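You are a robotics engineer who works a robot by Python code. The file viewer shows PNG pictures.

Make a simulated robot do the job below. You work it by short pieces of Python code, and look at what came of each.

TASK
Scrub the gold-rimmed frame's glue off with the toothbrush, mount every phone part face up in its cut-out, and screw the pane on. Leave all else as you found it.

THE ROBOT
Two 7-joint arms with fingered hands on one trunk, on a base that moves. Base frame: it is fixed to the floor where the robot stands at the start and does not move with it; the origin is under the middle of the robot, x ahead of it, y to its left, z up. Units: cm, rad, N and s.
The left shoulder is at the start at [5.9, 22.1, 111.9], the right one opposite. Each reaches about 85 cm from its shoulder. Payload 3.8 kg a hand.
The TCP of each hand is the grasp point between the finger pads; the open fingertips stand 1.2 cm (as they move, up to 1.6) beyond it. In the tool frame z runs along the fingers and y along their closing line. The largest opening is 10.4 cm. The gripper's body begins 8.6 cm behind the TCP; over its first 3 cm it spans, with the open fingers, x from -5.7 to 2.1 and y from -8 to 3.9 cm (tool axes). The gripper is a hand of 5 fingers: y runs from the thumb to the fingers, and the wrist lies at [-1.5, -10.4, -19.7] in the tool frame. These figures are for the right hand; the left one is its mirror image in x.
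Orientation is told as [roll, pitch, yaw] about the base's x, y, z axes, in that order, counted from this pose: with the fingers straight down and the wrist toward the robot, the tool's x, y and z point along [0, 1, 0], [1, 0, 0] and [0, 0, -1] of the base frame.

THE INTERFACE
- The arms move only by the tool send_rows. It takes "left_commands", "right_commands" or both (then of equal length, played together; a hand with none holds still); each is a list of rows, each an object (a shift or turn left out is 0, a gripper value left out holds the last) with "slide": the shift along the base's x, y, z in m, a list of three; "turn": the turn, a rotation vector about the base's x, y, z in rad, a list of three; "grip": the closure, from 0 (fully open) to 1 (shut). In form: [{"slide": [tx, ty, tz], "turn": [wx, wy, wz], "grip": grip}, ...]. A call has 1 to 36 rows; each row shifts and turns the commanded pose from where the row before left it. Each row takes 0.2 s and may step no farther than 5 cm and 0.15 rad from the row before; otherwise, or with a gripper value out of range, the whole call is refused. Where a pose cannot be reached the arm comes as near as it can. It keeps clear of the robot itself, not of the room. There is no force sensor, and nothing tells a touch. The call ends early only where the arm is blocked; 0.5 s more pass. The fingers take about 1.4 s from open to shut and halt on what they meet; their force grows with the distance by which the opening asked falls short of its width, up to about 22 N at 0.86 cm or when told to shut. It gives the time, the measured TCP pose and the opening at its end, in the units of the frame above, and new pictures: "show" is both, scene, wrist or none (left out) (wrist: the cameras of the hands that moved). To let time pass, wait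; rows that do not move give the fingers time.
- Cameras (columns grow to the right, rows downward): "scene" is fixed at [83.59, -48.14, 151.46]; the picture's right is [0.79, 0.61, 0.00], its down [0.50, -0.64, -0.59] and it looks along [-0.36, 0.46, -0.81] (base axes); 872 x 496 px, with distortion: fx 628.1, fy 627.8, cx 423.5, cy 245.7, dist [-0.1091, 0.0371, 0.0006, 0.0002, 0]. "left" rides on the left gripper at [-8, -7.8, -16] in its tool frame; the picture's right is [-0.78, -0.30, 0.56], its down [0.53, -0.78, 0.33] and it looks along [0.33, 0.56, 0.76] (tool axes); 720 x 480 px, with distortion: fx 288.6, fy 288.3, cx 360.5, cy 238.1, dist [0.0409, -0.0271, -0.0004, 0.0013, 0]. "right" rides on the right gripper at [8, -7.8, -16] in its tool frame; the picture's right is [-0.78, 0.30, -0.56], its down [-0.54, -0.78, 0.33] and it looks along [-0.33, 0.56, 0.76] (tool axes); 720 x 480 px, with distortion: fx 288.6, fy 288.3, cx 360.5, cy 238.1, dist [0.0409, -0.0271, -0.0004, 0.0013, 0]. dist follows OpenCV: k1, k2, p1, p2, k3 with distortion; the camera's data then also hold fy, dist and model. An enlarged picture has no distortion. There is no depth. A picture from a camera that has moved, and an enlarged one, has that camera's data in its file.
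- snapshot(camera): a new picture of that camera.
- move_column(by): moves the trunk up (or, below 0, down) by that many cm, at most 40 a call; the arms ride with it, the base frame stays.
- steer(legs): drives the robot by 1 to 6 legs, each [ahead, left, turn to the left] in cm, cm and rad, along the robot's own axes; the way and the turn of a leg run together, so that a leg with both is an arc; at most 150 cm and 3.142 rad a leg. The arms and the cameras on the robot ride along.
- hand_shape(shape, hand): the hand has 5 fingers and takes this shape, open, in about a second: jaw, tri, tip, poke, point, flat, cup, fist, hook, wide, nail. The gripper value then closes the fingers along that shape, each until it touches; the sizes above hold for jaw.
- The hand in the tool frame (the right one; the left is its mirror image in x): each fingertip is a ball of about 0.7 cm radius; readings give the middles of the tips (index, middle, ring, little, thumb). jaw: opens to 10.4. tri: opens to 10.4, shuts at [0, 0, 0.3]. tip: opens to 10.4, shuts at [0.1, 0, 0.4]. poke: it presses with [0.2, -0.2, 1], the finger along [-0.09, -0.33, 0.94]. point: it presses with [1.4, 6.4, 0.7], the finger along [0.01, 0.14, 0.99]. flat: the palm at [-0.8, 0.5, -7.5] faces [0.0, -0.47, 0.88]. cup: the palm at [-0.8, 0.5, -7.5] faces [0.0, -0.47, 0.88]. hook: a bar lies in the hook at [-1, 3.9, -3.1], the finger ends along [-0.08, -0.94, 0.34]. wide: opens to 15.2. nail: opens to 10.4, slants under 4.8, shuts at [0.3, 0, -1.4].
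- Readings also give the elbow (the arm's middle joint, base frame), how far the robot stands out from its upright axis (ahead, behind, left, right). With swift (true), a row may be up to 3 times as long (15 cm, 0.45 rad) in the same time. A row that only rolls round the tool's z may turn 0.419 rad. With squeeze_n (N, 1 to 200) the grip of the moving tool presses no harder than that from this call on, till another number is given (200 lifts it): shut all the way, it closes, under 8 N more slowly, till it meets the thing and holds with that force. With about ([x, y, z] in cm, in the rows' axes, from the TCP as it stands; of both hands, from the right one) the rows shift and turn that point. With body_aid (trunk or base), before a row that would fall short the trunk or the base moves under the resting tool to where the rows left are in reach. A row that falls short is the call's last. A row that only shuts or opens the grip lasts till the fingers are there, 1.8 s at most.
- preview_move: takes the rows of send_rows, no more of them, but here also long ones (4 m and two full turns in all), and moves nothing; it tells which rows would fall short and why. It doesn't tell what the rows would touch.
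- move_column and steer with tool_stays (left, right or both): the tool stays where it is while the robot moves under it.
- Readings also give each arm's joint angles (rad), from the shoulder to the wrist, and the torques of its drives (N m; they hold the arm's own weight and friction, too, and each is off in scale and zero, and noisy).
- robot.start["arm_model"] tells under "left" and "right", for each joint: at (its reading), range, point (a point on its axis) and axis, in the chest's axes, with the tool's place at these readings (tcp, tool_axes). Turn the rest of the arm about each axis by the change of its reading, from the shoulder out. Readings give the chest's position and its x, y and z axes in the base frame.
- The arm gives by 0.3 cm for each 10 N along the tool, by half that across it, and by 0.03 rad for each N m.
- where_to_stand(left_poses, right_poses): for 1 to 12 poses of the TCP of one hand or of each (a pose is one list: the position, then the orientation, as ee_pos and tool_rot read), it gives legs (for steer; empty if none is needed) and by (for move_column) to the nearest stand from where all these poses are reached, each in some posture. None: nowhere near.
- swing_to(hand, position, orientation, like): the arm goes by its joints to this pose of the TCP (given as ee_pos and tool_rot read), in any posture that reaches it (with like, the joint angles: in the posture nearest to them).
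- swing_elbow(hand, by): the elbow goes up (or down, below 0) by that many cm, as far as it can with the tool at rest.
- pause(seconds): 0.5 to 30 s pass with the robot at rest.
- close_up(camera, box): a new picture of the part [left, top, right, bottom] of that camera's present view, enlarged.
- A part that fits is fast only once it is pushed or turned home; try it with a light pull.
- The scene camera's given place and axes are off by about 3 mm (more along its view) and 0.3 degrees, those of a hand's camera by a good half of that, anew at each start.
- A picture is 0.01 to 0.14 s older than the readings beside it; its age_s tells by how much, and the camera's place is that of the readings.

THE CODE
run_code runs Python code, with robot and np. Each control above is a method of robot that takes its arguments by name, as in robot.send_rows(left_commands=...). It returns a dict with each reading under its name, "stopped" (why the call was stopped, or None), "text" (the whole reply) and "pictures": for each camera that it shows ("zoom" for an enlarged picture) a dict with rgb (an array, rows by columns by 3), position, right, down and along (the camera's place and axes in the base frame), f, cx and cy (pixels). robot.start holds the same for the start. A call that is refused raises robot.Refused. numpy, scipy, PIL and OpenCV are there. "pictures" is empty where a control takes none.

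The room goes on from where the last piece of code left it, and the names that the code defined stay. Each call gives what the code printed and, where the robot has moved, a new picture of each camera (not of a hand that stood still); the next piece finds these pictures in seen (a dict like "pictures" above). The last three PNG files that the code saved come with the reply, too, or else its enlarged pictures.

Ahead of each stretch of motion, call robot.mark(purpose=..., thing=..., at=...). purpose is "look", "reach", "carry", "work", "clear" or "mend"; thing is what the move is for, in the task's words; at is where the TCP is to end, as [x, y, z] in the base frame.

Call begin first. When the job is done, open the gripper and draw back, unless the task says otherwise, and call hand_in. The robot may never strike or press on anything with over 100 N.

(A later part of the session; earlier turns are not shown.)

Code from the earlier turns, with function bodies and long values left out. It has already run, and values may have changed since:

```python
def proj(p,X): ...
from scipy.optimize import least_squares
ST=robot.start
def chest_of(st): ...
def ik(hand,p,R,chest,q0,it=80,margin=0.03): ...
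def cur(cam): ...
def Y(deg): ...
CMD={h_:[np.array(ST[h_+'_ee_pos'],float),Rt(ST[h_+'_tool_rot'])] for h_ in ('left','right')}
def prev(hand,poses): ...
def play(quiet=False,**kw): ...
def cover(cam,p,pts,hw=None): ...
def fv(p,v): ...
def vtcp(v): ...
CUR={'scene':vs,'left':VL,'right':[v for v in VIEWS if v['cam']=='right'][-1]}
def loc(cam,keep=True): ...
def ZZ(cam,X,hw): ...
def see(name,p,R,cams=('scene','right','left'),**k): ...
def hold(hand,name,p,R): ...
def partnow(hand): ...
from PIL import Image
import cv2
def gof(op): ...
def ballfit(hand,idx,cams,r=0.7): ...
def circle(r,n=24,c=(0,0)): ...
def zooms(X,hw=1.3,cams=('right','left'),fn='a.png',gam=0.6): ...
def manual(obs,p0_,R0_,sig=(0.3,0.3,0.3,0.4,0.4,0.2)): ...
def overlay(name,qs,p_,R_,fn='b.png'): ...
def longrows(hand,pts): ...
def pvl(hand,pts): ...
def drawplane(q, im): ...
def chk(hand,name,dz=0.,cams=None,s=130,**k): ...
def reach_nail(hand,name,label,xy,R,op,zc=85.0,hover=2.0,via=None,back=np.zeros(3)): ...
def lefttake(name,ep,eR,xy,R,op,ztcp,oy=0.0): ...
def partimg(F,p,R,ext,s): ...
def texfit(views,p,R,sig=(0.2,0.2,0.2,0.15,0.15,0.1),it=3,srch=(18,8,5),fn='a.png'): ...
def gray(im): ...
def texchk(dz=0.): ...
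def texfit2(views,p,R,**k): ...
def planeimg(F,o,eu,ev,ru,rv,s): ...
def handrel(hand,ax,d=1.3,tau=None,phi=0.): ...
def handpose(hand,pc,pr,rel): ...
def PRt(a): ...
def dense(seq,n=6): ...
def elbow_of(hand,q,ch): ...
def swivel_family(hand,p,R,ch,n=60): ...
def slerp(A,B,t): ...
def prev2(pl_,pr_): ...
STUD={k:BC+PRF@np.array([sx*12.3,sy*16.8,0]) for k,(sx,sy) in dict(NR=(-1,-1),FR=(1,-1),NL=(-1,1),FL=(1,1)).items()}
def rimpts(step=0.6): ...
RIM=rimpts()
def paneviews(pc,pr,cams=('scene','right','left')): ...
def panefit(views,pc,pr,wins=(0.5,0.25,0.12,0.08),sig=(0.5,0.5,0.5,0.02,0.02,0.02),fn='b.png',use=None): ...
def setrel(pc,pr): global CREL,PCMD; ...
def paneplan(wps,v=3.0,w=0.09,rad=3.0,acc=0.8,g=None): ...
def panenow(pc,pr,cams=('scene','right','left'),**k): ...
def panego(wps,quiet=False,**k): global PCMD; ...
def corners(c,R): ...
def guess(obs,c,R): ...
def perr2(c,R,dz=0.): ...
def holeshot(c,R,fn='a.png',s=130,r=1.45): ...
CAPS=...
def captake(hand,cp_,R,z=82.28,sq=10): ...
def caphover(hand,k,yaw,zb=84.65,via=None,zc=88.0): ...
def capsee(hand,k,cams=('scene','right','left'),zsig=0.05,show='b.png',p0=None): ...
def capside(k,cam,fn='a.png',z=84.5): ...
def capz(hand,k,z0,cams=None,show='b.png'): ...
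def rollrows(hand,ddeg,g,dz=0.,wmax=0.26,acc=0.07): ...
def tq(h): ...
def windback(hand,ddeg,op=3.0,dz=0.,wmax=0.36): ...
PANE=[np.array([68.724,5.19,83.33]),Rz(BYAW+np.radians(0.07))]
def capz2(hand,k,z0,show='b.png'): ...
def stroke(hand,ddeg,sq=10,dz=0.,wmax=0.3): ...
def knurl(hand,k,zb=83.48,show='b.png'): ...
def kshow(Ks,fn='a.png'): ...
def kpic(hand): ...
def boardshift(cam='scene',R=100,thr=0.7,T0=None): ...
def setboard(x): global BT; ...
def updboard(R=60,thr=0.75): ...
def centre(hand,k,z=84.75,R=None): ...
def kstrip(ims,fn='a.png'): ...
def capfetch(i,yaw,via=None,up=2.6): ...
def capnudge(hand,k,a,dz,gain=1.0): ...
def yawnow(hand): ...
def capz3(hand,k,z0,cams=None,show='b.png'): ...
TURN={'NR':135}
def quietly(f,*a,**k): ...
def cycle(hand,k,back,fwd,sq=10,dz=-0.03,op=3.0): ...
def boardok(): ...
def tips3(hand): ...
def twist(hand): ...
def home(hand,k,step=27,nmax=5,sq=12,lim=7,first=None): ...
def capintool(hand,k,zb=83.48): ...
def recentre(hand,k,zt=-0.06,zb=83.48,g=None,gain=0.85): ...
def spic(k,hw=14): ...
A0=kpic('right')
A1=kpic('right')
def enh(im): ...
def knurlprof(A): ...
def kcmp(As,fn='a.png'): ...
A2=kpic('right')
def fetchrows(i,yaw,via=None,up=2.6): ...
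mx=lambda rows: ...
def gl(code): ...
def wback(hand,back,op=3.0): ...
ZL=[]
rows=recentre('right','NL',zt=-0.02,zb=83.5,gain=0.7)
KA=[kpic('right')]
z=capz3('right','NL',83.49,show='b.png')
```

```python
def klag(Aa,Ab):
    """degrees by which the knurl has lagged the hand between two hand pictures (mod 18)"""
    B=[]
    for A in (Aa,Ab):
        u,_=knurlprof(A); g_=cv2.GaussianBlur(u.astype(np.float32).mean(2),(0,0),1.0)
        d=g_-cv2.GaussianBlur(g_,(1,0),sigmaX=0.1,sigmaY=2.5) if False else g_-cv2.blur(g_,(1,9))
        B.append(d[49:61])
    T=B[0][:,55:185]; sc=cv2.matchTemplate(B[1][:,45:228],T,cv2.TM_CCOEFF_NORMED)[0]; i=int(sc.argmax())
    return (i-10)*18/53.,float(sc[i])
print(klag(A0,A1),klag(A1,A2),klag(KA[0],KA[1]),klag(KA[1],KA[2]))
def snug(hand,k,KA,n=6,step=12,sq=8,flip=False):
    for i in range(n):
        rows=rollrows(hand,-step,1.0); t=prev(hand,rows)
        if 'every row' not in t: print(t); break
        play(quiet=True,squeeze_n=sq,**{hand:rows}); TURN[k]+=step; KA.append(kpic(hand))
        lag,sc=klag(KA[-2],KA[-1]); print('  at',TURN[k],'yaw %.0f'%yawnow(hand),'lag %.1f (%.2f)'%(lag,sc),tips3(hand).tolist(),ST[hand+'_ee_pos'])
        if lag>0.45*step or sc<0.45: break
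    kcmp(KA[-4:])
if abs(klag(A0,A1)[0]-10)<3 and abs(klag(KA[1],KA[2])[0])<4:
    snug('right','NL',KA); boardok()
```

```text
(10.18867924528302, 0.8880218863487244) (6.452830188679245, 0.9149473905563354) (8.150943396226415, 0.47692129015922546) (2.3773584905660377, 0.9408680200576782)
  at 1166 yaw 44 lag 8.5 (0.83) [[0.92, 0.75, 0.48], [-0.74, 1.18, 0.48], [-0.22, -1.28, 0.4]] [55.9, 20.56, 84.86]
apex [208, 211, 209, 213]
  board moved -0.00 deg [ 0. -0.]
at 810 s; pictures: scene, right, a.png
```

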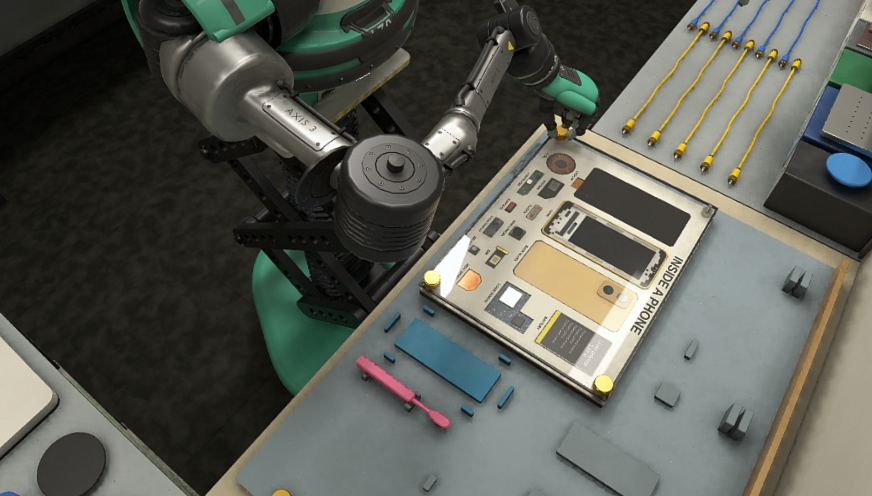

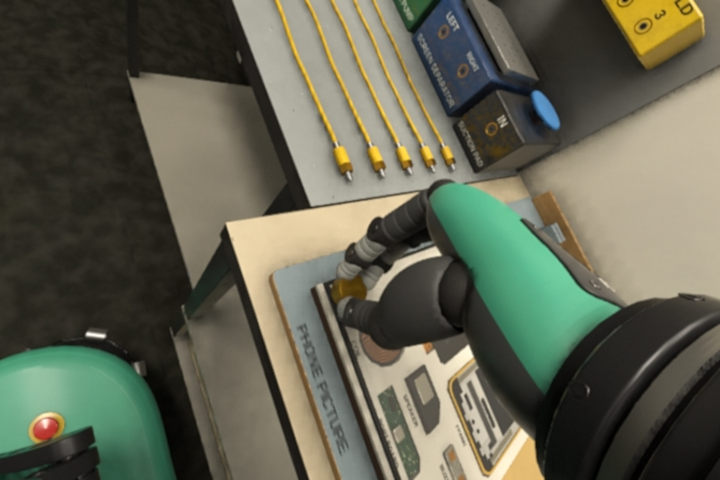

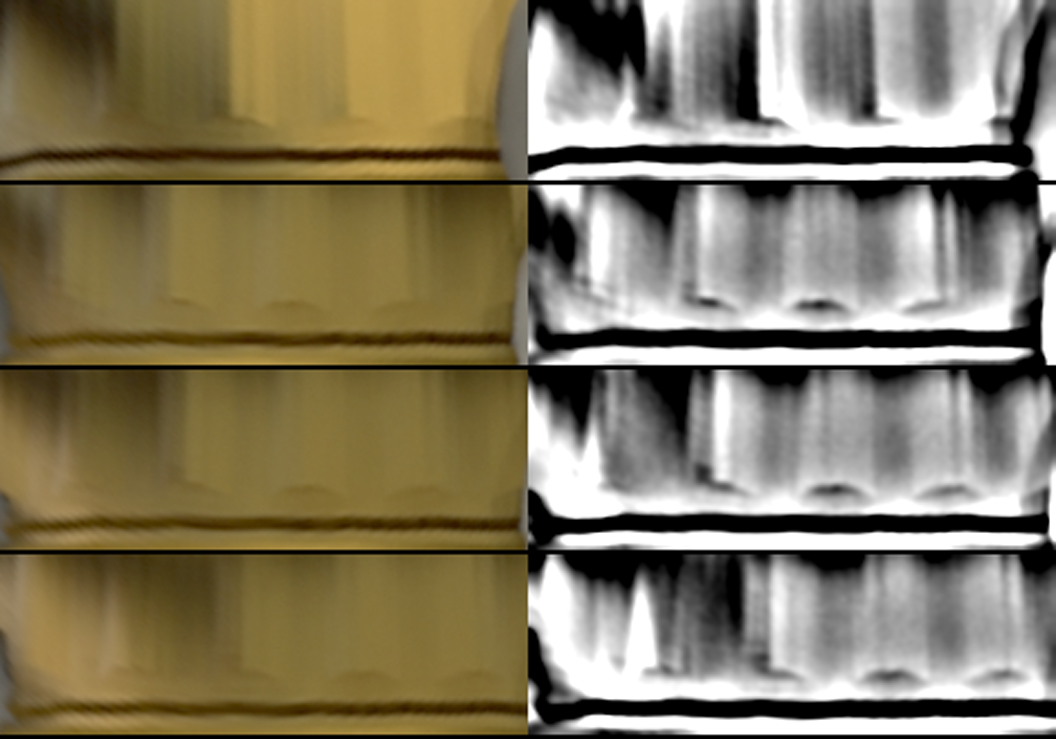

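```python
snug('right','NL',KA,n=1,step=6); boardok()
```

```text
at 1172 yaw 38 lag 3.7 (0.91) [[0.99, 0.88, 0.45], [-0.85, 1.2, 0.55], [-0.34, -1.31, 0.37]] [55.72, 20.58, 84.72]
apex [211, 209, 213, 197]
  board moved -0.00 deg [ 0.001 -0.   ]
at 811 s; pictures: scene, right, a.png
```

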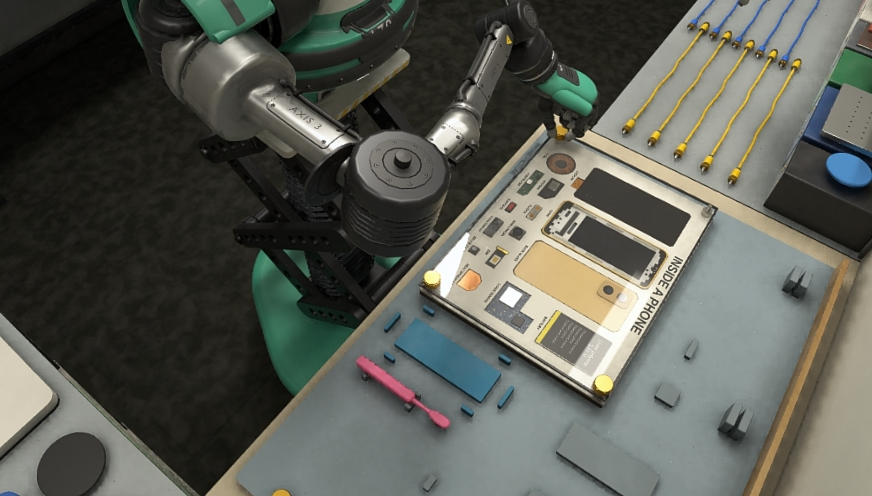

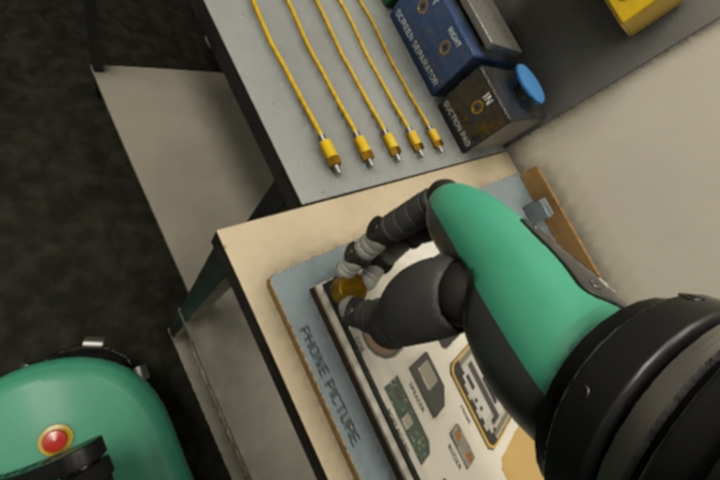

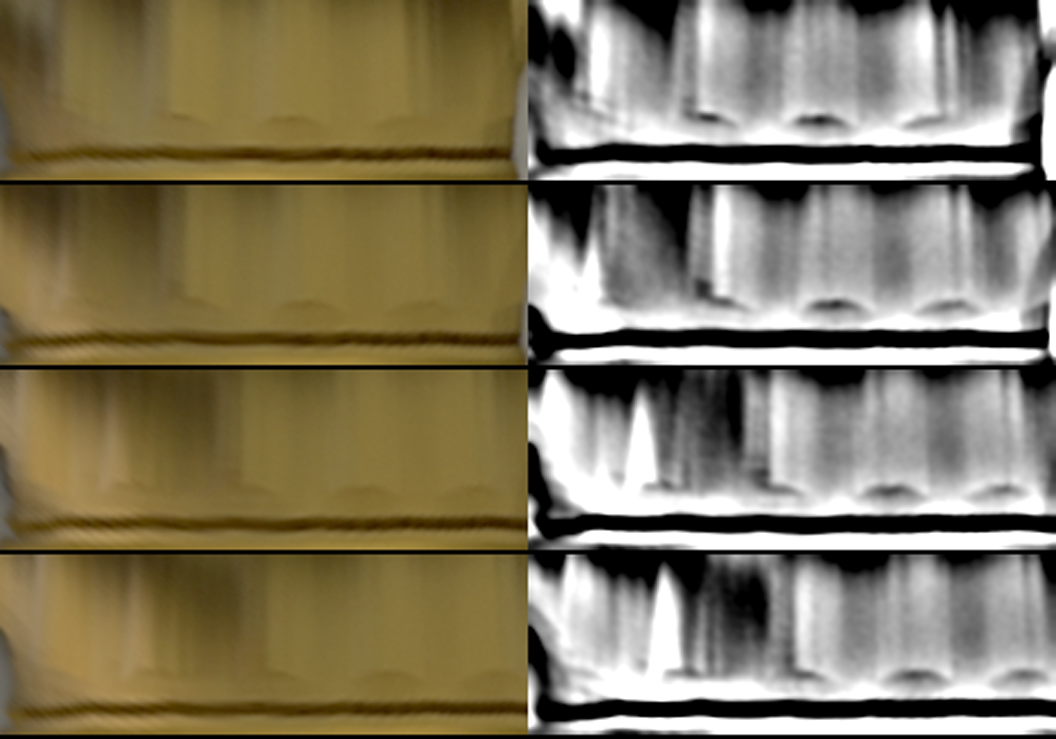

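```python
rr,tg=fetchrows(2,30,via=[(np.array([61,5,89.5]),Y(36),gof(3.4),4),(np.array([61,-28,89.]),Y(32),gof(3.4),4)])
t=prev('right',rr); print(len(rr),t)
q_,e_=ik('right',tg,Y(30),chest_of(ST),np.array(ST['right_joint angles'])); print('elbow about',elbow_of('right',q_,chest_of(ST)) if True else '',e_)
```

```text
23 every row is in reach
elbow about [ 20.12434398 -47.21918924 111.43530782] 4.260533855027279e-05
at 811 s; pictures: scene
```

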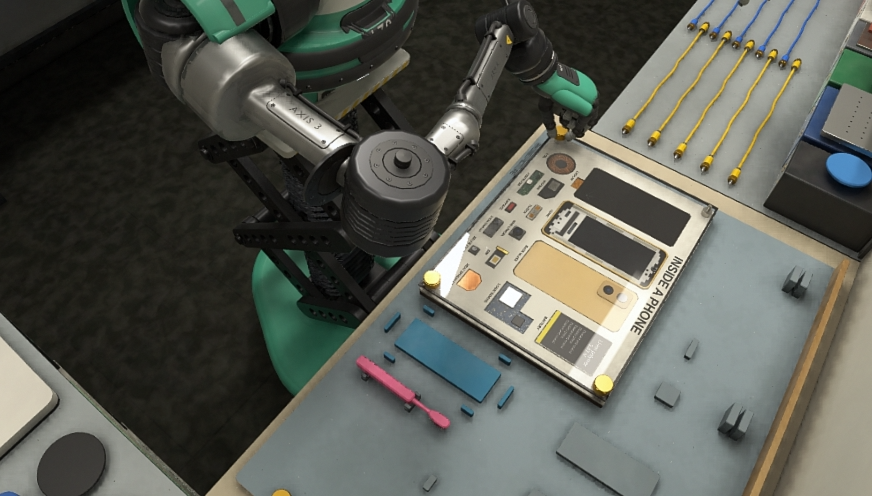

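```python
ps=fv(cur('scene'),CUR['scene'])
def gp(u,v,z):
    s=least_squares(lambda x:proj(ps,np.array([[x[0],x[1],z]]))[0]-[u,v],[45,-50]); return s.x.round(1)
print('plate corner',gp(57,402,84),gp(2,338,84),gp(2,450,84),'disc',gp(70,465,82),'table edge',gp(100,412,81),gp(2,320,81))
if 'every row' in t and gp(57,402,84)[1]<-51:
    robot.mark(purpose='reach',thing='screw cap',at=[float(x) for x in tg])
    play(right=rr); boardok(); loc('right')
    cp_,cR=see('cap',np.array(CAPS[2],float),np.eye(3),cams=('right',),sig=(0.3,0.3,0.001,0.001,0.001,0.001),wins=(0.25,0.12,0.06),show='a.png')
    print('NL',capz3('right','NL',83.49,show='b.png'))
```

```text
plate corner [ 32.6 -53.7] [ 19.4 -53.5] [ 32.5 -61.3] disc [ 38.9 -57.3] table edge [ 35.7 -51.2] [ 14.  -52.3]
right t 817.0 pos [ 60.46 -44.56  85.04] err [ 0.06 -0.1   0.23] [ 0.009 -0.002  0.005] open 3.14 q [ 1.67  1.94 -1.72  1.9   1.98 -0.84 -0.78] elb [19.73, -46.86, 111.88] tau [4.3, 0.19, 11.32, 1.01, 0.49, 0.85, 0.08]
  board moved -0.00 deg [0.    0.001]
right no labels
  right tcp [ 60.42 -44.51  85.08] vs cmd [ 0.02 -0.05  0.27] dn [0. 0. 0. 0. 0. 0.]
cap p [ 60.413 -44.428  82.21 ] rpy [0.   0.01 0.  ] h 1.19 sd [0.004 0.005 0.001] [0.06 0.06 0.06] inl [43, 56, 28]
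cap p [55.821 20.609 84.697] rpy [-0.03 -0.01 -0.  ] h 1.19 sd [0.003 0.004 0.006] [0.11 0.11 0.06] inl [166]
  underside z 83.507 ('scene',)
NL 83.50708935232723
at 817 s; pictures: scene, right, a.png, b.png
```

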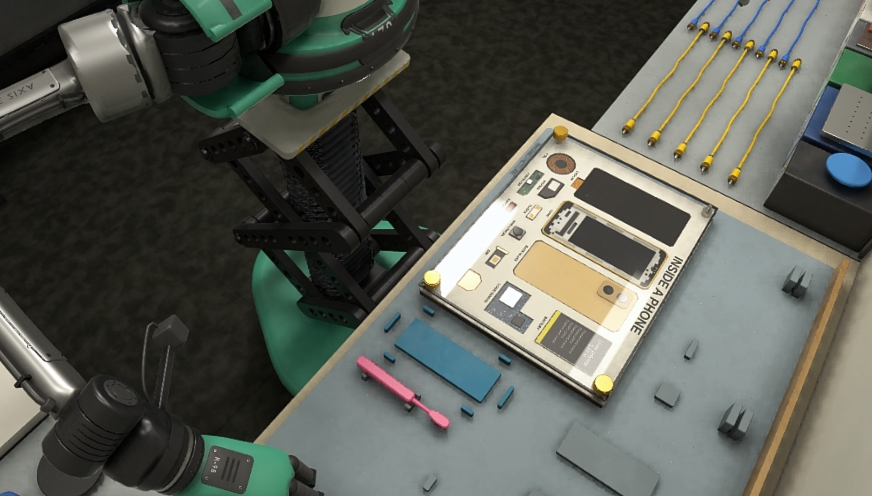

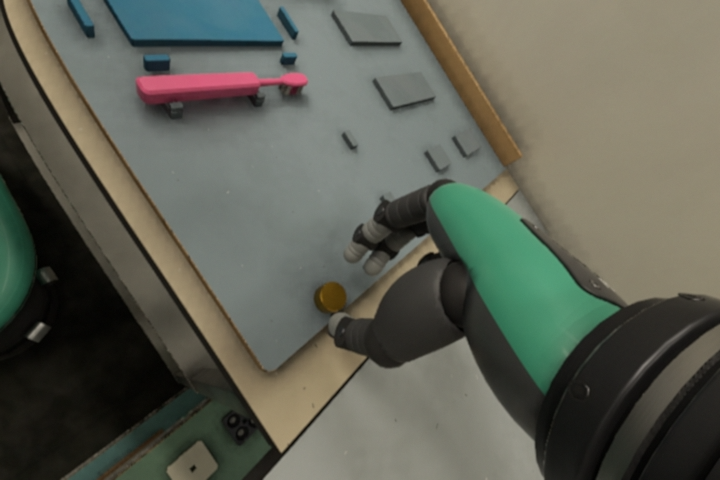

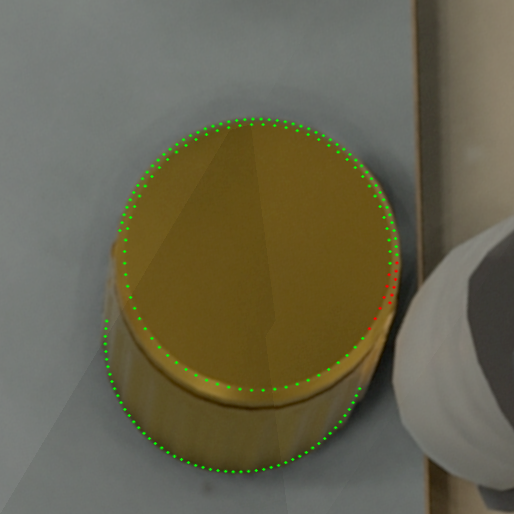

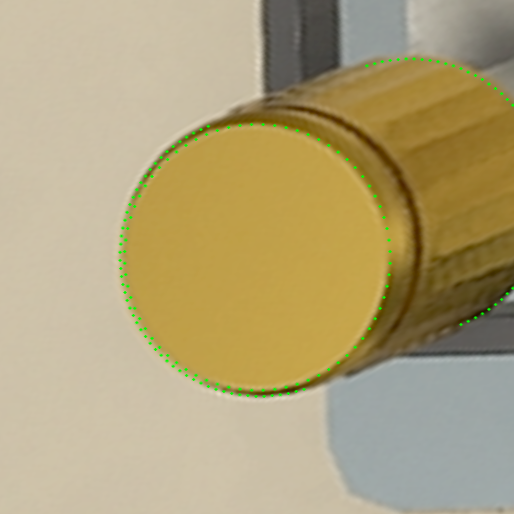

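```python
robot.mark(purpose='reach',thing='screw cap',at=[float(cp_[0]),float(cp_[1]),82.24])
a,b=captake('right',cp_,Y(30),z=82.22,sq=9)
tgt=np.array([*STUD['FL'][:2],84.8])
for y1,y2 in ((85,-12),(80,-8),(70,0)):
    print(y1,y2,pvl('right',[(CMD['right'][0]+[0,0,6],Y(30)),(np.array([70,-10,89.]),Y(55)),(tgt+[0,0,3],Y(y1)),(tgt,Y(y1)),(tgt,Y(y2))]))
```

```text
right t 818.3 pos [ 60.3  -44.59  82.35] err [-0.03 -0.17  0.4 ] [ 0.006 -0.002  0.002] open 2.96 q [ 1.64  1.92 -1.77  1.89  1.97 -0.76 -0.8 ] elb [21.06, -47.41, 111.73] tau [3.4, 0.15, 10.15, 1.0, 0.36, 0.56, -0.04]
right t 819.0 pos [ 60.28 -44.57  82.39] err [-0.05 -0.15  0.44] [ 0.007 -0.001  0.   ] open 1.35 q [ 1.64  1.92 -1.77  1.89  1.97 -0.76 -0.8 ] elb [21.06, -47.41, 111.73] tau [3.19, 0.33, 10.2, 1.29, 0.21, 0.41, 0.0]
tips [[0.92, 1.58, 0.48], [-0.9, 1.45, 0.4], [-2.39, -0.77, -5.47], [-3.69, -0.76, -6.22], [-0.08, -1.65, 0.36]]
right no labels
  right tcp [ 60.24 -44.44  82.35] vs cmd [-0.09 -0.02  0.4 ] dn [0. 0. 0. 0. 0. 0.]
cap p [ 60.384 -44.492  82.21 ] rpy [0.01 0.01 0.  ] h 1.19 sd [0.009 0.006 0.001] [0.06 0.06 0.06] inl [36, 37, 1]
cap top in tool [-0.12  0.1   0.14]
85 -12 every row is in reach
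80 -8 every row is in reach
70 0 every row is in reach
at 819 s; pictures: scene, right, a.png
```

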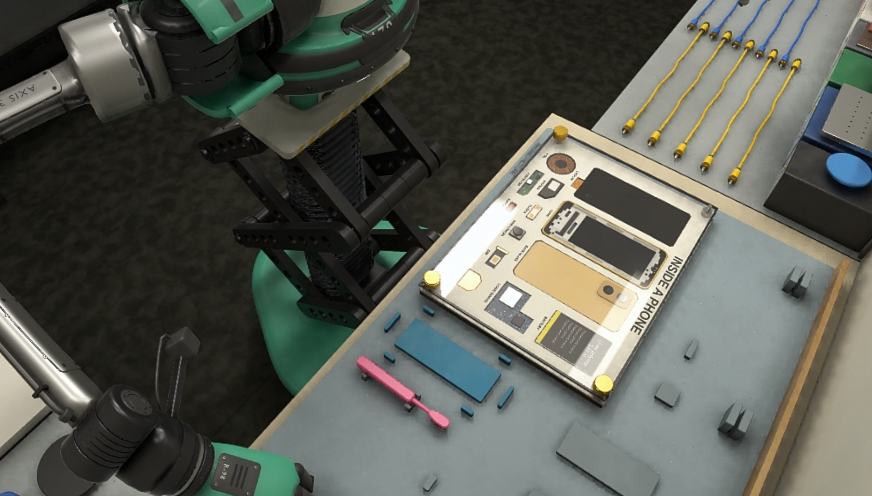

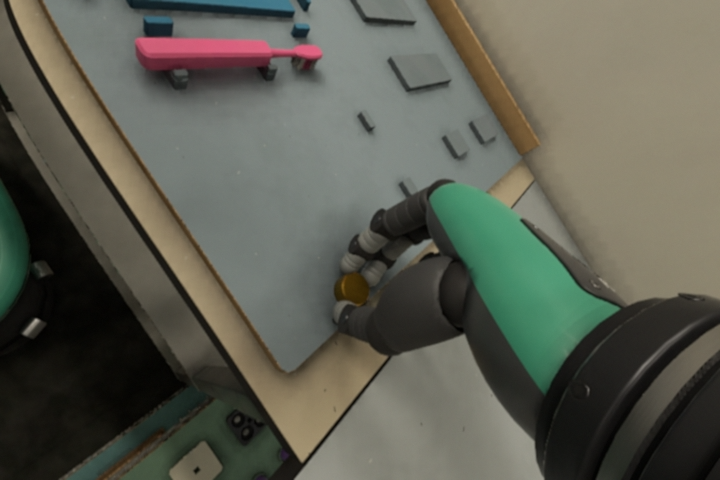

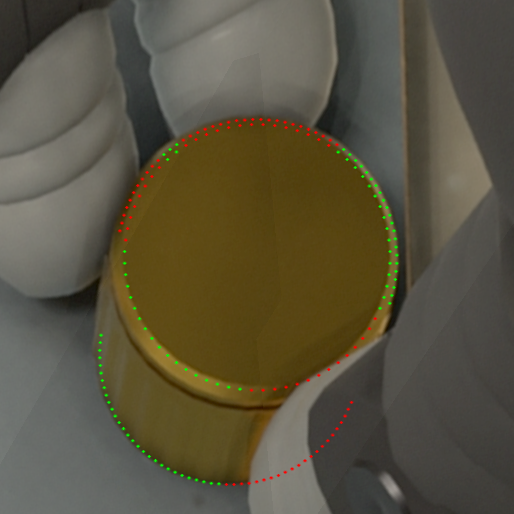

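```python
cs,Rs=CMD['right']
robot.mark(purpose='carry',thing='screw cap',at=[*map(float,STUD['FL'][:2]),85.8])
play(right=[(cs,Rs,1.0),(cs+[0,0,0.5],Rs,1.0),(cs+[0,0.1,1.3],Rs,1.0),(cs+[0.1,0.3,2.0],Rs,1.0)],squeeze_n=9); print(tips3('right').tolist())
loc('right'); pn,_=partnow('right')
a,b=see('cap',pn,np.eye(3),cams=('right',),sig=(0.1,0.1,0.05,0.001,0.001,0.001),wins=(0.15,0.1,0.06),show='a.png')
pt,Qt=vtcp(CUR['right']); print('cap top in tool',(Qt.T@(a-pt)).round(2))
Image.fromarray(kpic('right')).save('b.png')
```

```text
right t 820.4 pos [ 60.26 -44.18  84.29] err [-0.17 -0.06  0.34] [0.006 0.001 0.002] open 1.49 q [ 1.64  1.94 -1.71  1.92  1.96 -0.81 -0.75] elb [20.23, -47.36, 112.1] tau [5.23, 0.53, 11.36, 0.88, 0.64, 0.7, -0.03]
[[0.8, 1.39, 0.48], [-0.9, 1.45, 0.4], [-0.05, -1.47, 0.31]]
right no labels
  right tcp [ 60.25 -44.19  84.33] vs cmd [-0.18 -0.07  0.38] dn [0. 0. 0. 0. 0. 0.]
cap p [ 60.484 -44.216  84.208] rpy [0. 0. 0.] h 1.19 sd [0.024 0.011 0.039] [0.06 0.06 0.06] inl [36, 22, 1]
cap top in tool [-0.14  0.19  0.12]
at 820 s; pictures: scene, right, a.png, b.png
```

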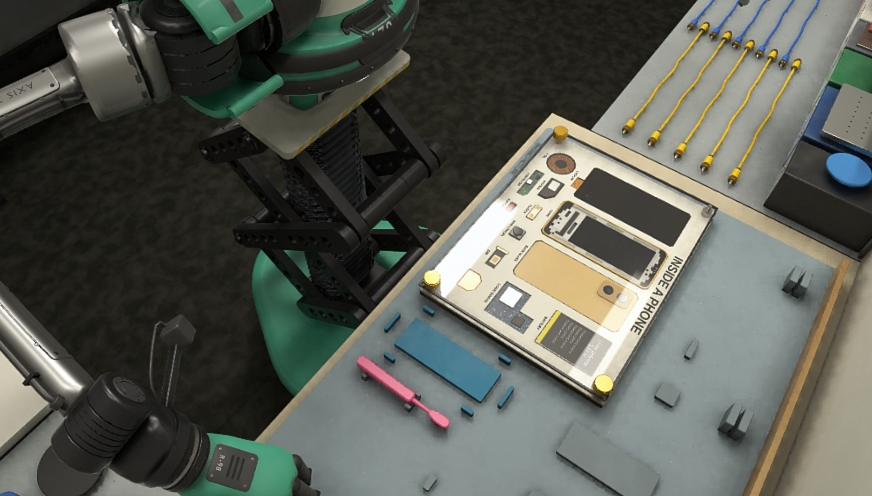

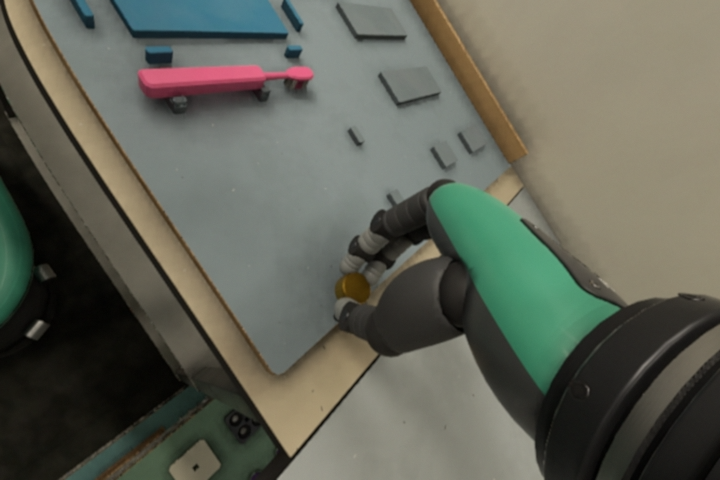

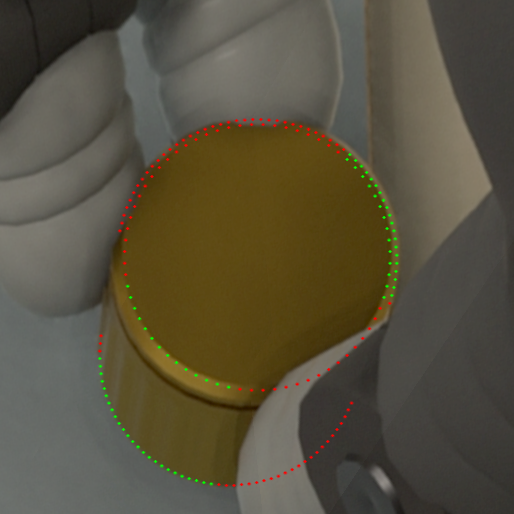

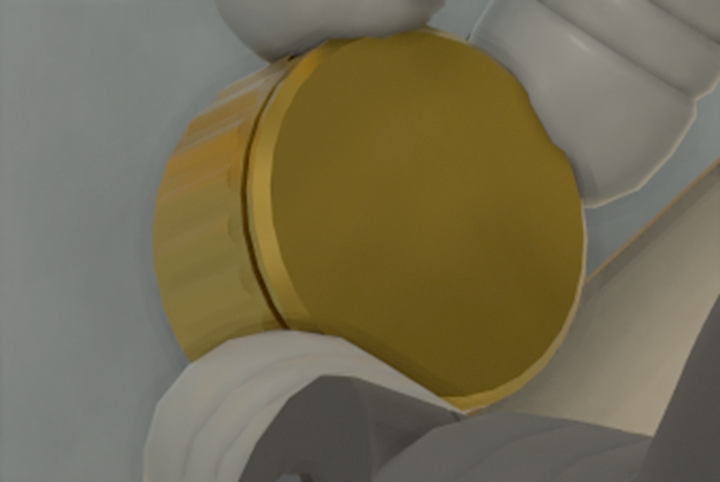

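```python
hold('right','cap',a,np.eye(3))
if caphover('right','FL',82,zb=84.9,via=[(np.array([69,-12,89.]),Y(55),None,4)]):
    a,b=capsee('right','FL',cams=('scene','right'),zsig=0.1)
    Image.fromarray(np.hstack([capside('FL','scene'),capside('FL','right')])).save('a.png')
```

```text
every row is in reach
right t 825.5 pos [80.49 21.02 86.  ] err [ 0.07 -0.12  0.17] [0.007 0.006 0.002] open 1.28 q [ 1.59 -0.16 -1.47  0.65  1.8  -1.02 -0.75] elb [55.84, -11.57, 107.82] tau [20.34, -1.39, 7.82, 1.94, 0.58, 0.93, 0.03]
right no labels
  right tcp [80.44 21.08 86.05] vs cmd [ 0.02 -0.06  0.22] dn [0. 0. 0. 0. 0. 0.]
cap p [80.739 21.241 85.888] rpy [-0.01  0.06 -0.  ] h 1.19 sd [0.005 0.011 0.01 ] [0.17 0.16 0.06] inl [29, 12, 19, 21]
  cap - stud [ 0.329 -0.003] underside z 84.70  predicted [0.202 0.004] 84.74
at 826 s; pictures: scene, right, b.png, a.png
```

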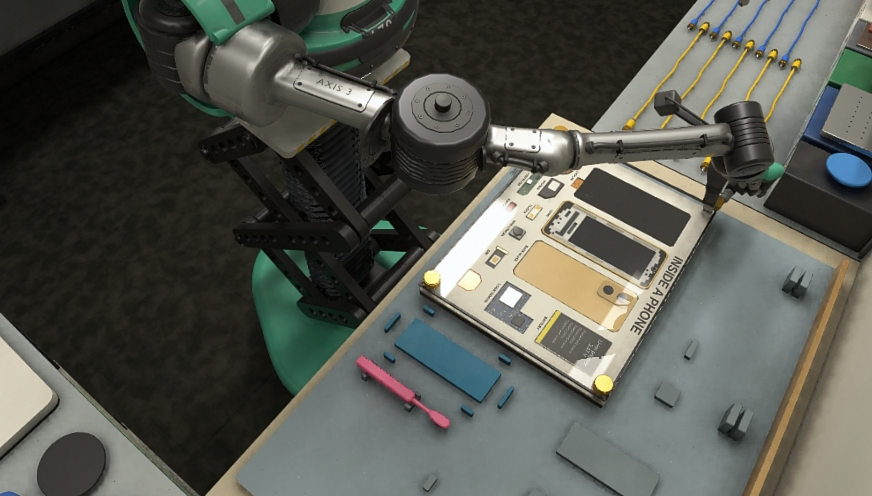

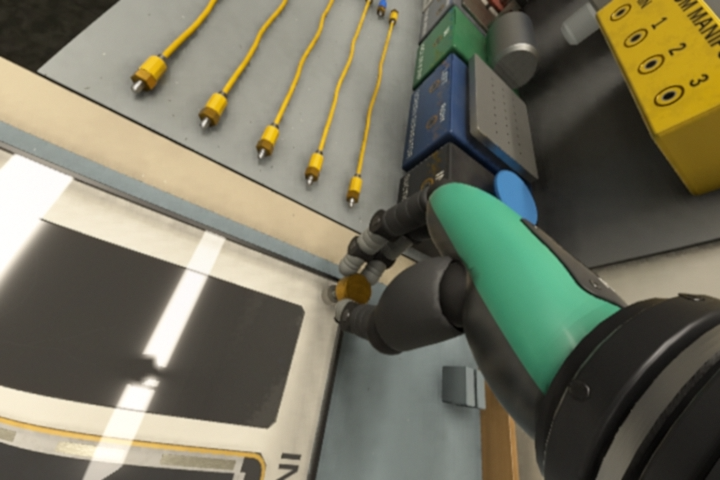

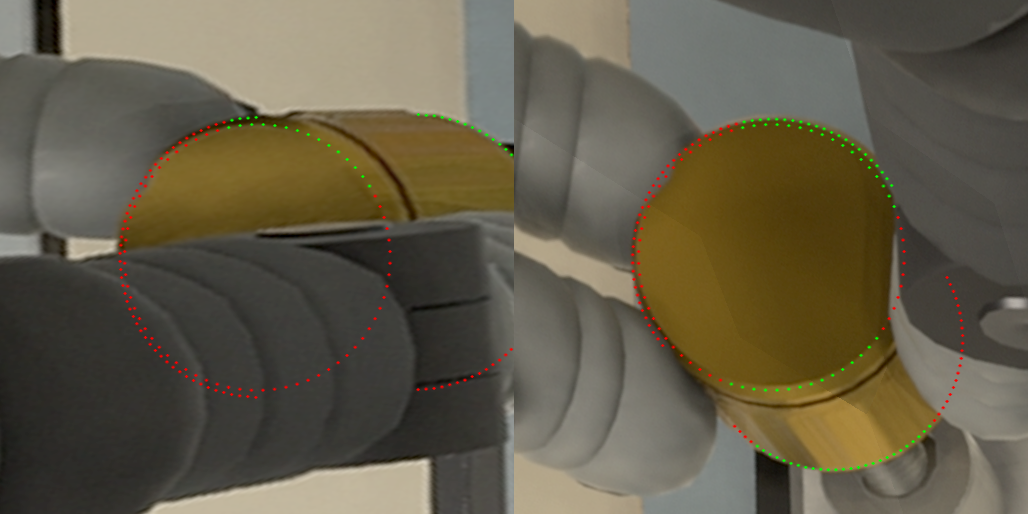

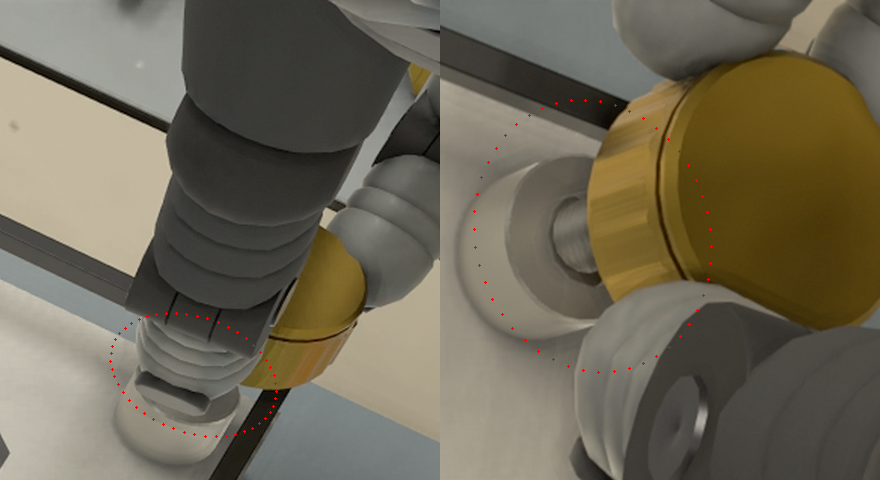

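```python
def locrim(hand,k):
    loc(hand); sx,sy=dict(NR=(-1,-1),FR=(1,-1),NL=(-1,1),FL=(1,1))[k]
    near=lambda P:(np.abs(P[:,0]-sx*13.35)<9)&(np.abs(P[:,1]-sy*17.85)<9)
    W=PANE[0]+RIM[0][near(RIM[0])]@PANE[1].T
    F=[fv(q,CUR[hand]) for q in cover(hand,cur(hand),W,60)]
    c,R=panefit([F],*PANE,wins=(0.3,0.15,0.06),sig=(0.3,0.3,1e-4,1e-5,1e-5,1e-5),use=lambda vi,P:near(P)); d=c-PANE[0]
    v=CUR[hand]; v['dn']=v['dn'].copy(); v['dn'][:3]-=v['R']@d; print('  tcp by rim',vtcp(v)[0].round(2))
def capsee2(hand,k,cams,zsig=0.1,p0=None):
    locrim(hand,k); pn=partnow(hand)[0] if p0 is None else p0
    a,b=see('cap',pn,np.eye(3),cams=cams,sig=(0.2,0.2,zsig,0.003,0.003,0.001),wins=(0.2,0.1,0.05),show='b.png')
    pt,Qt=vtcp(CUR[hand]); print('  cap - stud',(a-STUD[k])[:2].round(3),'underside z %.2f'%(a[2]-1.19),' predicted',(pn-STUD[k])[:2].round(3),'%.2f'%(pn[2]-1.19),'in tool',(Qt.T@(a-pt)).round(2)); return a,b
boardok(); a,b=capsee2('right','FL',('scene','right'))
Image.fromarray(np.hstack([capside('FL','scene'),capside('FL','right')])).save('a.png')
```

```text
board moved 0.00 deg [-0. -0.]
right no labels
  right tcp [80.44 21.08 86.05] vs cmd [ 0.02 -0.06  0.22] dn [0. 0. 0. 0. 0. 0.]
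pane [68.552  4.095 83.33 ] d [0.    0.054 0.   ] [ 0.  0. -0.] sd [0.014 0.008 0.   ] [0. 0. 0.]
   view 0  far n4 0.000±0.001 left n13 0.001±0.004
  tcp by rim [80.44 21.02 86.05]
cap p [80.725 21.182 85.915] rpy [-0.01  0.06  0.  ] h 1.19 sd [0.006 0.012 0.011] [0.17 0.16 0.06] inl [26, 10, 23, 21]
  cap - stud [ 0.316 -0.062] underside z 84.73  predicted [ 0.202 -0.049] 84.74 in tool [-0.26  0.19  0.13]
at 826 s; pictures: b.png, a.png
```

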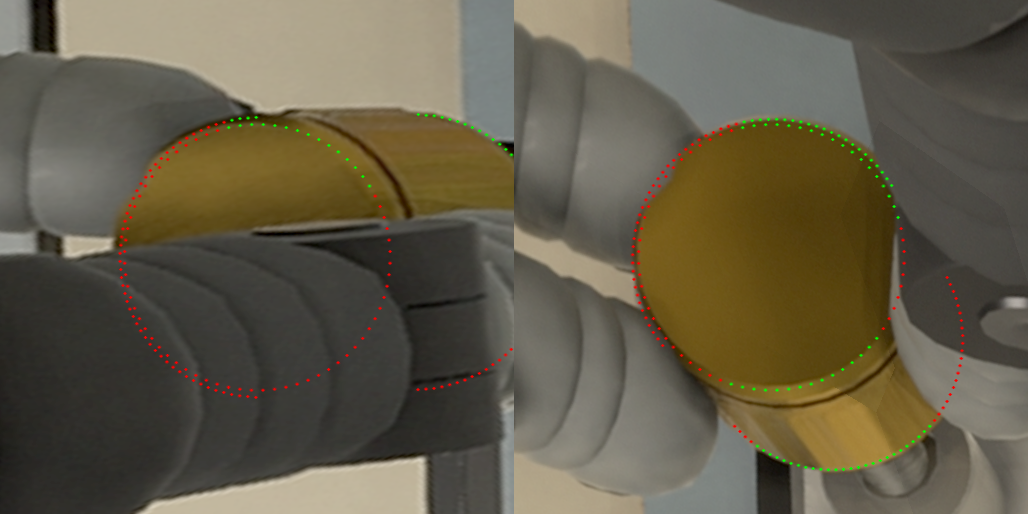

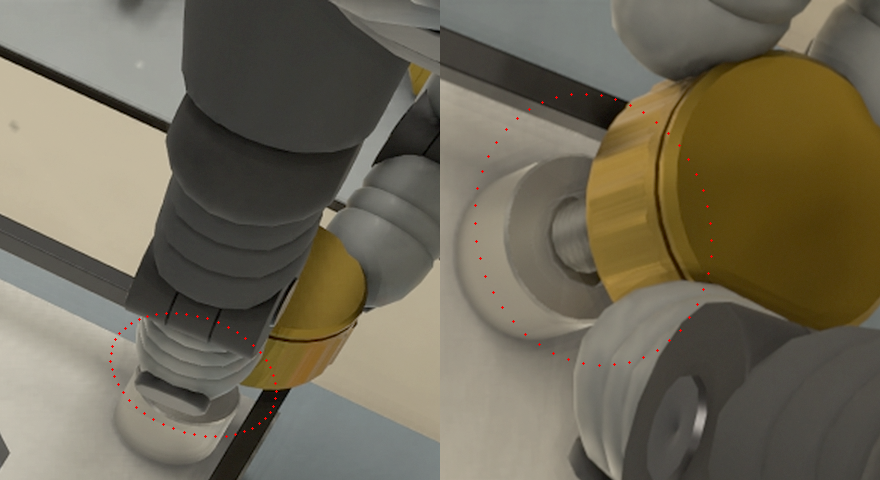

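```python
hold('right','cap',a,np.eye(3)); print(tips3('right').tolist())
robot.mark(purpose='carry',thing='screw cap',at=[*map(float,STUD['FL'][:2]),85.0])
capnudge('right','FL',a,-0.25,gain=0.85)
a,b=capsee2('right','FL',('scene','right'))
if np.linalg.norm((a-STUD['FL'])[:2])<0.11:
    hold('right','cap',a,np.eye(3))
    t0=tq('right'); capnudge('right','FL',a,83.76-(a[2]-1.19),gain=0.6)
    print('dtau',(tq('right')-t0).round(2),tips3('right').tolist())
    a,b=capsee2('right','FL',('scene','right'),zsig=0.2)
Image.fromarray(np.hstack([capside('FL','scene'),capside('FL','right')])).save('a.png')
```

```text
[[0.91, 1.29, 0.36], [-0.9, 1.45, 0.4], [-0.11, -1.7, 0.32]]
right t 826.2 pos [80.15 21.15 85.71] err [-0.   -0.04  0.13] [0.006 0.005 0.002] open 1.31 q [ 1.59 -0.15 -1.48  0.68  1.79 -1.01 -0.73] elb [55.92, -11.66, 107.63] tau [20.61, -1.65, 8.13, 1.7, 0.57, 0.94, -0.05]
right no labels
  right tcp [80.14 21.18 85.79] vs cmd [-0.01 -0.01  0.21] dn [0. 0. 0. 0. 0. 0.]
pane [68.534  4.129 83.33 ] d [-0.017  0.088  0.   ] [ 0.  0. -0.] sd [0.017 0.008 0.   ] [0. 0. 0.]
   view 0  far n3 0.000±0.001 left n13 0.001±0.006
  tcp by rim [80.16 21.09 85.79]
cap p [80.48  21.242 85.582] rpy [ 0.01  0.05 -0.  ] h 1.19 sd [0.007 0.014 0.013] [0.17 0.17 0.06] inl [20, 7, 16, 17]
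  cap - stud [ 0.071 -0.002] underside z 84.39  predicted [0.032 0.004] 84.47 in tool [-0.3   0.19  0.21]
right t 827.3 pos [80.1  21.15 85.26] err [-0.01 -0.04  0.31] [0.006 0.005 0.002] open 1.43 q [ 1.58 -0.14 -1.48  0.69  1.79 -1.   -0.73] elb [55.82, -11.67, 107.5] tau [19.77, -1.49, 7.89, 2.24, 0.64, 0.7, 0.12]
dtau [-0.84  0.16 -0.24  0.54  0.07 -0.24  0.17] [[0.85, 1.2, 0.46], [-0.9, 1.45, 0.4], [0.05, -1.27, 0.21]]
right no labels
  right tcp [80.09 21.13 85.25] vs cmd [-0.02 -0.06  0.3 ] dn [0. 0. 0. 0. 0. 0.]
pane [68.578  4.076 83.33 ] d [0.027 0.035 0.   ] [ 0.  0. -0.] sd [0.017 0.008 0.   ] [0. 0. 0.]
   view 0  far n3 -0.001±0.002 left n11 0.001±0.004
  tcp by rim [80.06 21.1  85.25]
cap p [80.367 21.257 85.167] rpy [ 0.01  0.06 -0.  ] h 1.19 sd [0.008 0.016 0.015] [0.17 0.17 0.06] inl [16, 10, 32, 1]
  cap - stud [-0.042  0.013] underside z 83.98  predicted [-0.029  0.007] 83.84 in tool [-0.28  0.2   0.08]
at 827 s; pictures: scene, right, b.png, a.png
```

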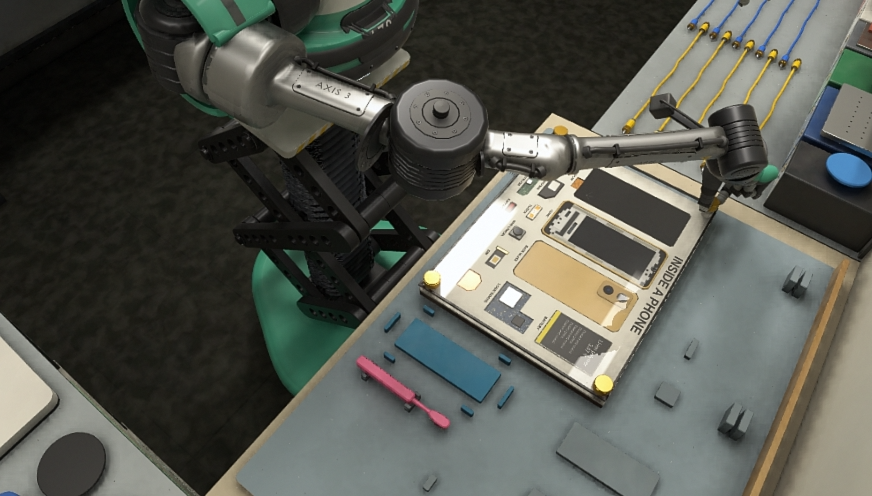

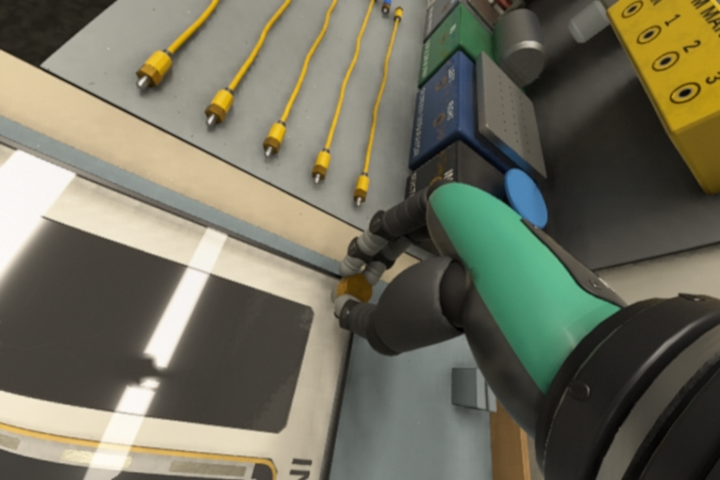

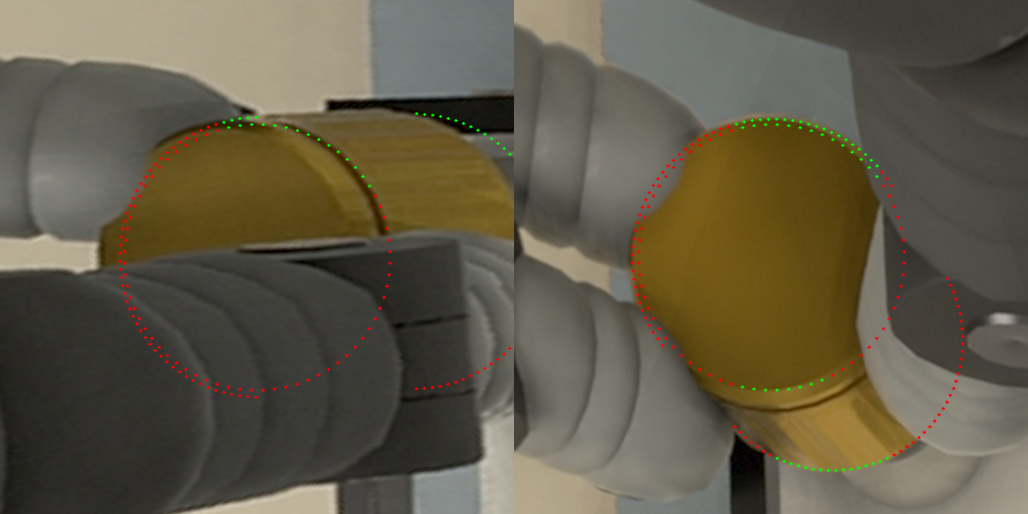

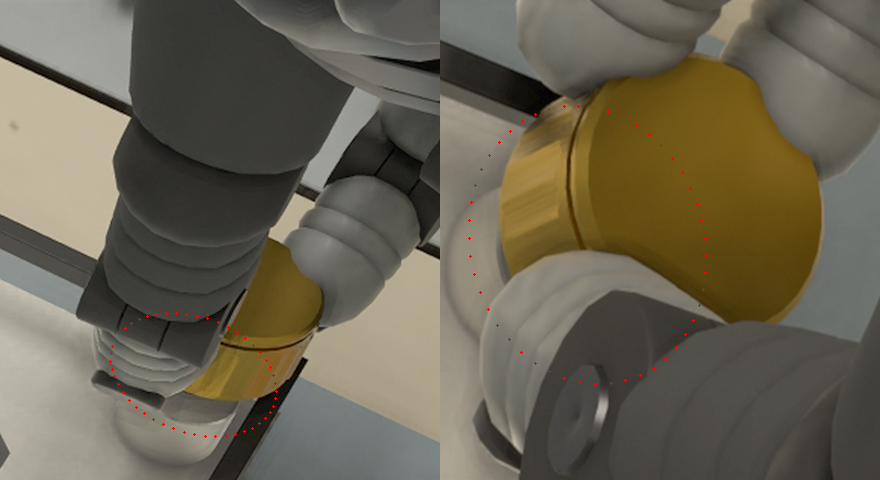

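```python
a2,b2=see('cap',a+[0,0.05,0.1],np.eye(3),cams=('scene','right'),sig=(0.2,0.2,0.3,0.15,0.15,0.001),wins=(0.25,0.15,0.08,0.05),show='b.png')
print('axis',b2[:,2].round(3),'underside centre',(a2-1.19*b2[:,2]-STUD['FL']).round(3)+[0,0,83.33])
q=ZZ('scene',np.array([*STUD['FL'][:2],84.6]),22); Image.fromarray(np.clip(255*(q['rgb']/255.)**0.7,0,255).astype(np.uint8)).save('a.png')
Image.fromarray(kpic('right')).save('c.png')
```

```text
cap p [80.349 21.309 85.206] rpy [ 1.22 -0.02 -0.  ] h 1.19 sd [0.007 0.015 0.013] [1.28 0.52 0.06] inl [26, 13, 28]
axis [-0.    -0.021  1.   ] underside centre [-6.0000e-02  9.0000e-02  8.4017e+01]
at 827 s; pictures: b.png, a.png, c.png
```

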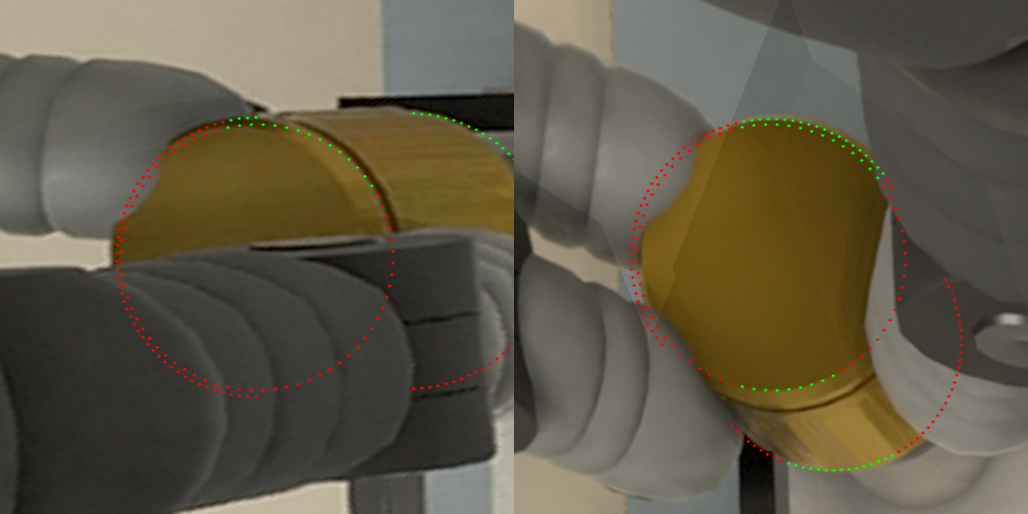

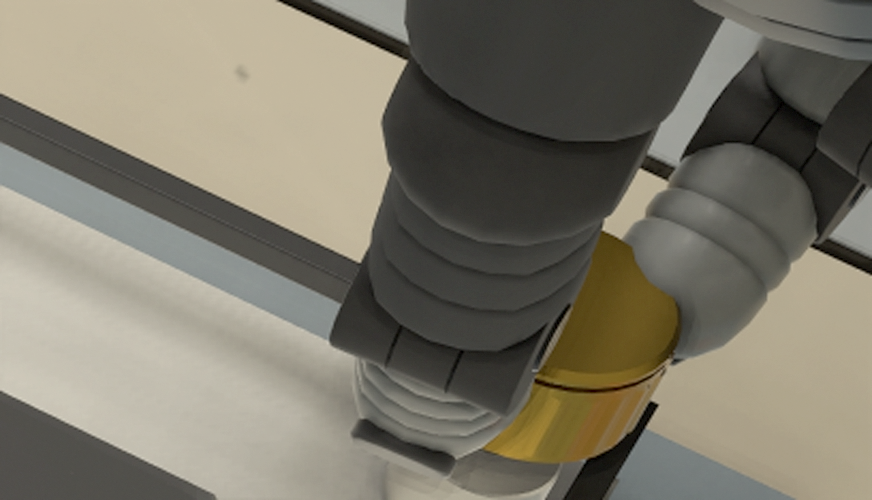

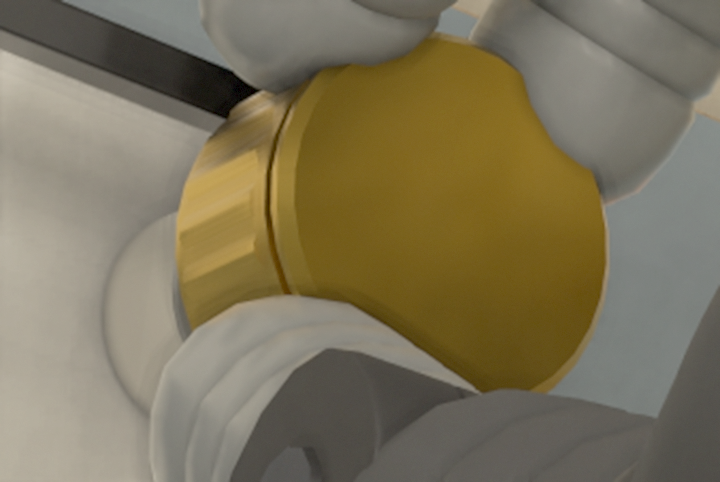

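```python
cs,Rs=CMD['right']; t0=tq('right')
play(right=[(cs+[0.02,-0.02,-0.17],Rs,1.0),(cs+[0.04,-0.04,-0.34],Rs,1.0)],squeeze_n=9)
print('dtau',(tq('right')-t0).round(2),tips3('right').tolist())
a,b=capsee2('right','FL',('scene','right'),zsig=0.2,p0=np.array([*STUD['FL'][:2],85.02]))
Image.fromarray(np.hstack([capside('FL','scene'),capside('FL','right')])).save('a.png')
```

```text
right t 827.8 pos [80.13 21.17 85.  ] err [-0.02  0.02  0.39] [0.006 0.005 0.002] open 1.34 q [ 1.57 -0.15 -1.48  0.68  1.79 -1.   -0.74] elb [55.83, -11.53, 107.26] tau [19.18, -1.96, 7.81, 1.53, 0.56, 0.72, -0.04]
dtau [-0.59 -0.47 -0.08 -0.71 -0.08  0.02 -0.16] [[0.79, 1.12, 0.42], [-0.85, 1.54, 0.34], [0.03, -1.42, 0.36]]
right no labels
  right tcp [80.13 21.16 84.99] vs cmd [-0.02  0.01  0.38] dn [0. 0. 0. 0. 0. 0.]
pane [68.561  4.071 83.33 ] d [0.01 0.03 0.  ] [ 0.  0. -0.] sd [0.017 0.008 0.   ] [0. 0. 0.]
   view 0  far n3 0.000±0.001 left n11 0.000±0.001
  tcp by rim [80.12 21.13 84.99]
cap p [80.432 21.295 84.932] rpy [0.01 0.05 0.  ] h 1.19 sd [0.006 0.014 0.012] [0.17 0.16 0.06] inl [27, 11, 35, 1]
  cap - stud [0.023 0.052] underside z 83.74  predicted [0. 0.] 83.83 in tool [-0.29  0.2   0.06]
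at 828 s; pictures: scene, b.png, a.png
```

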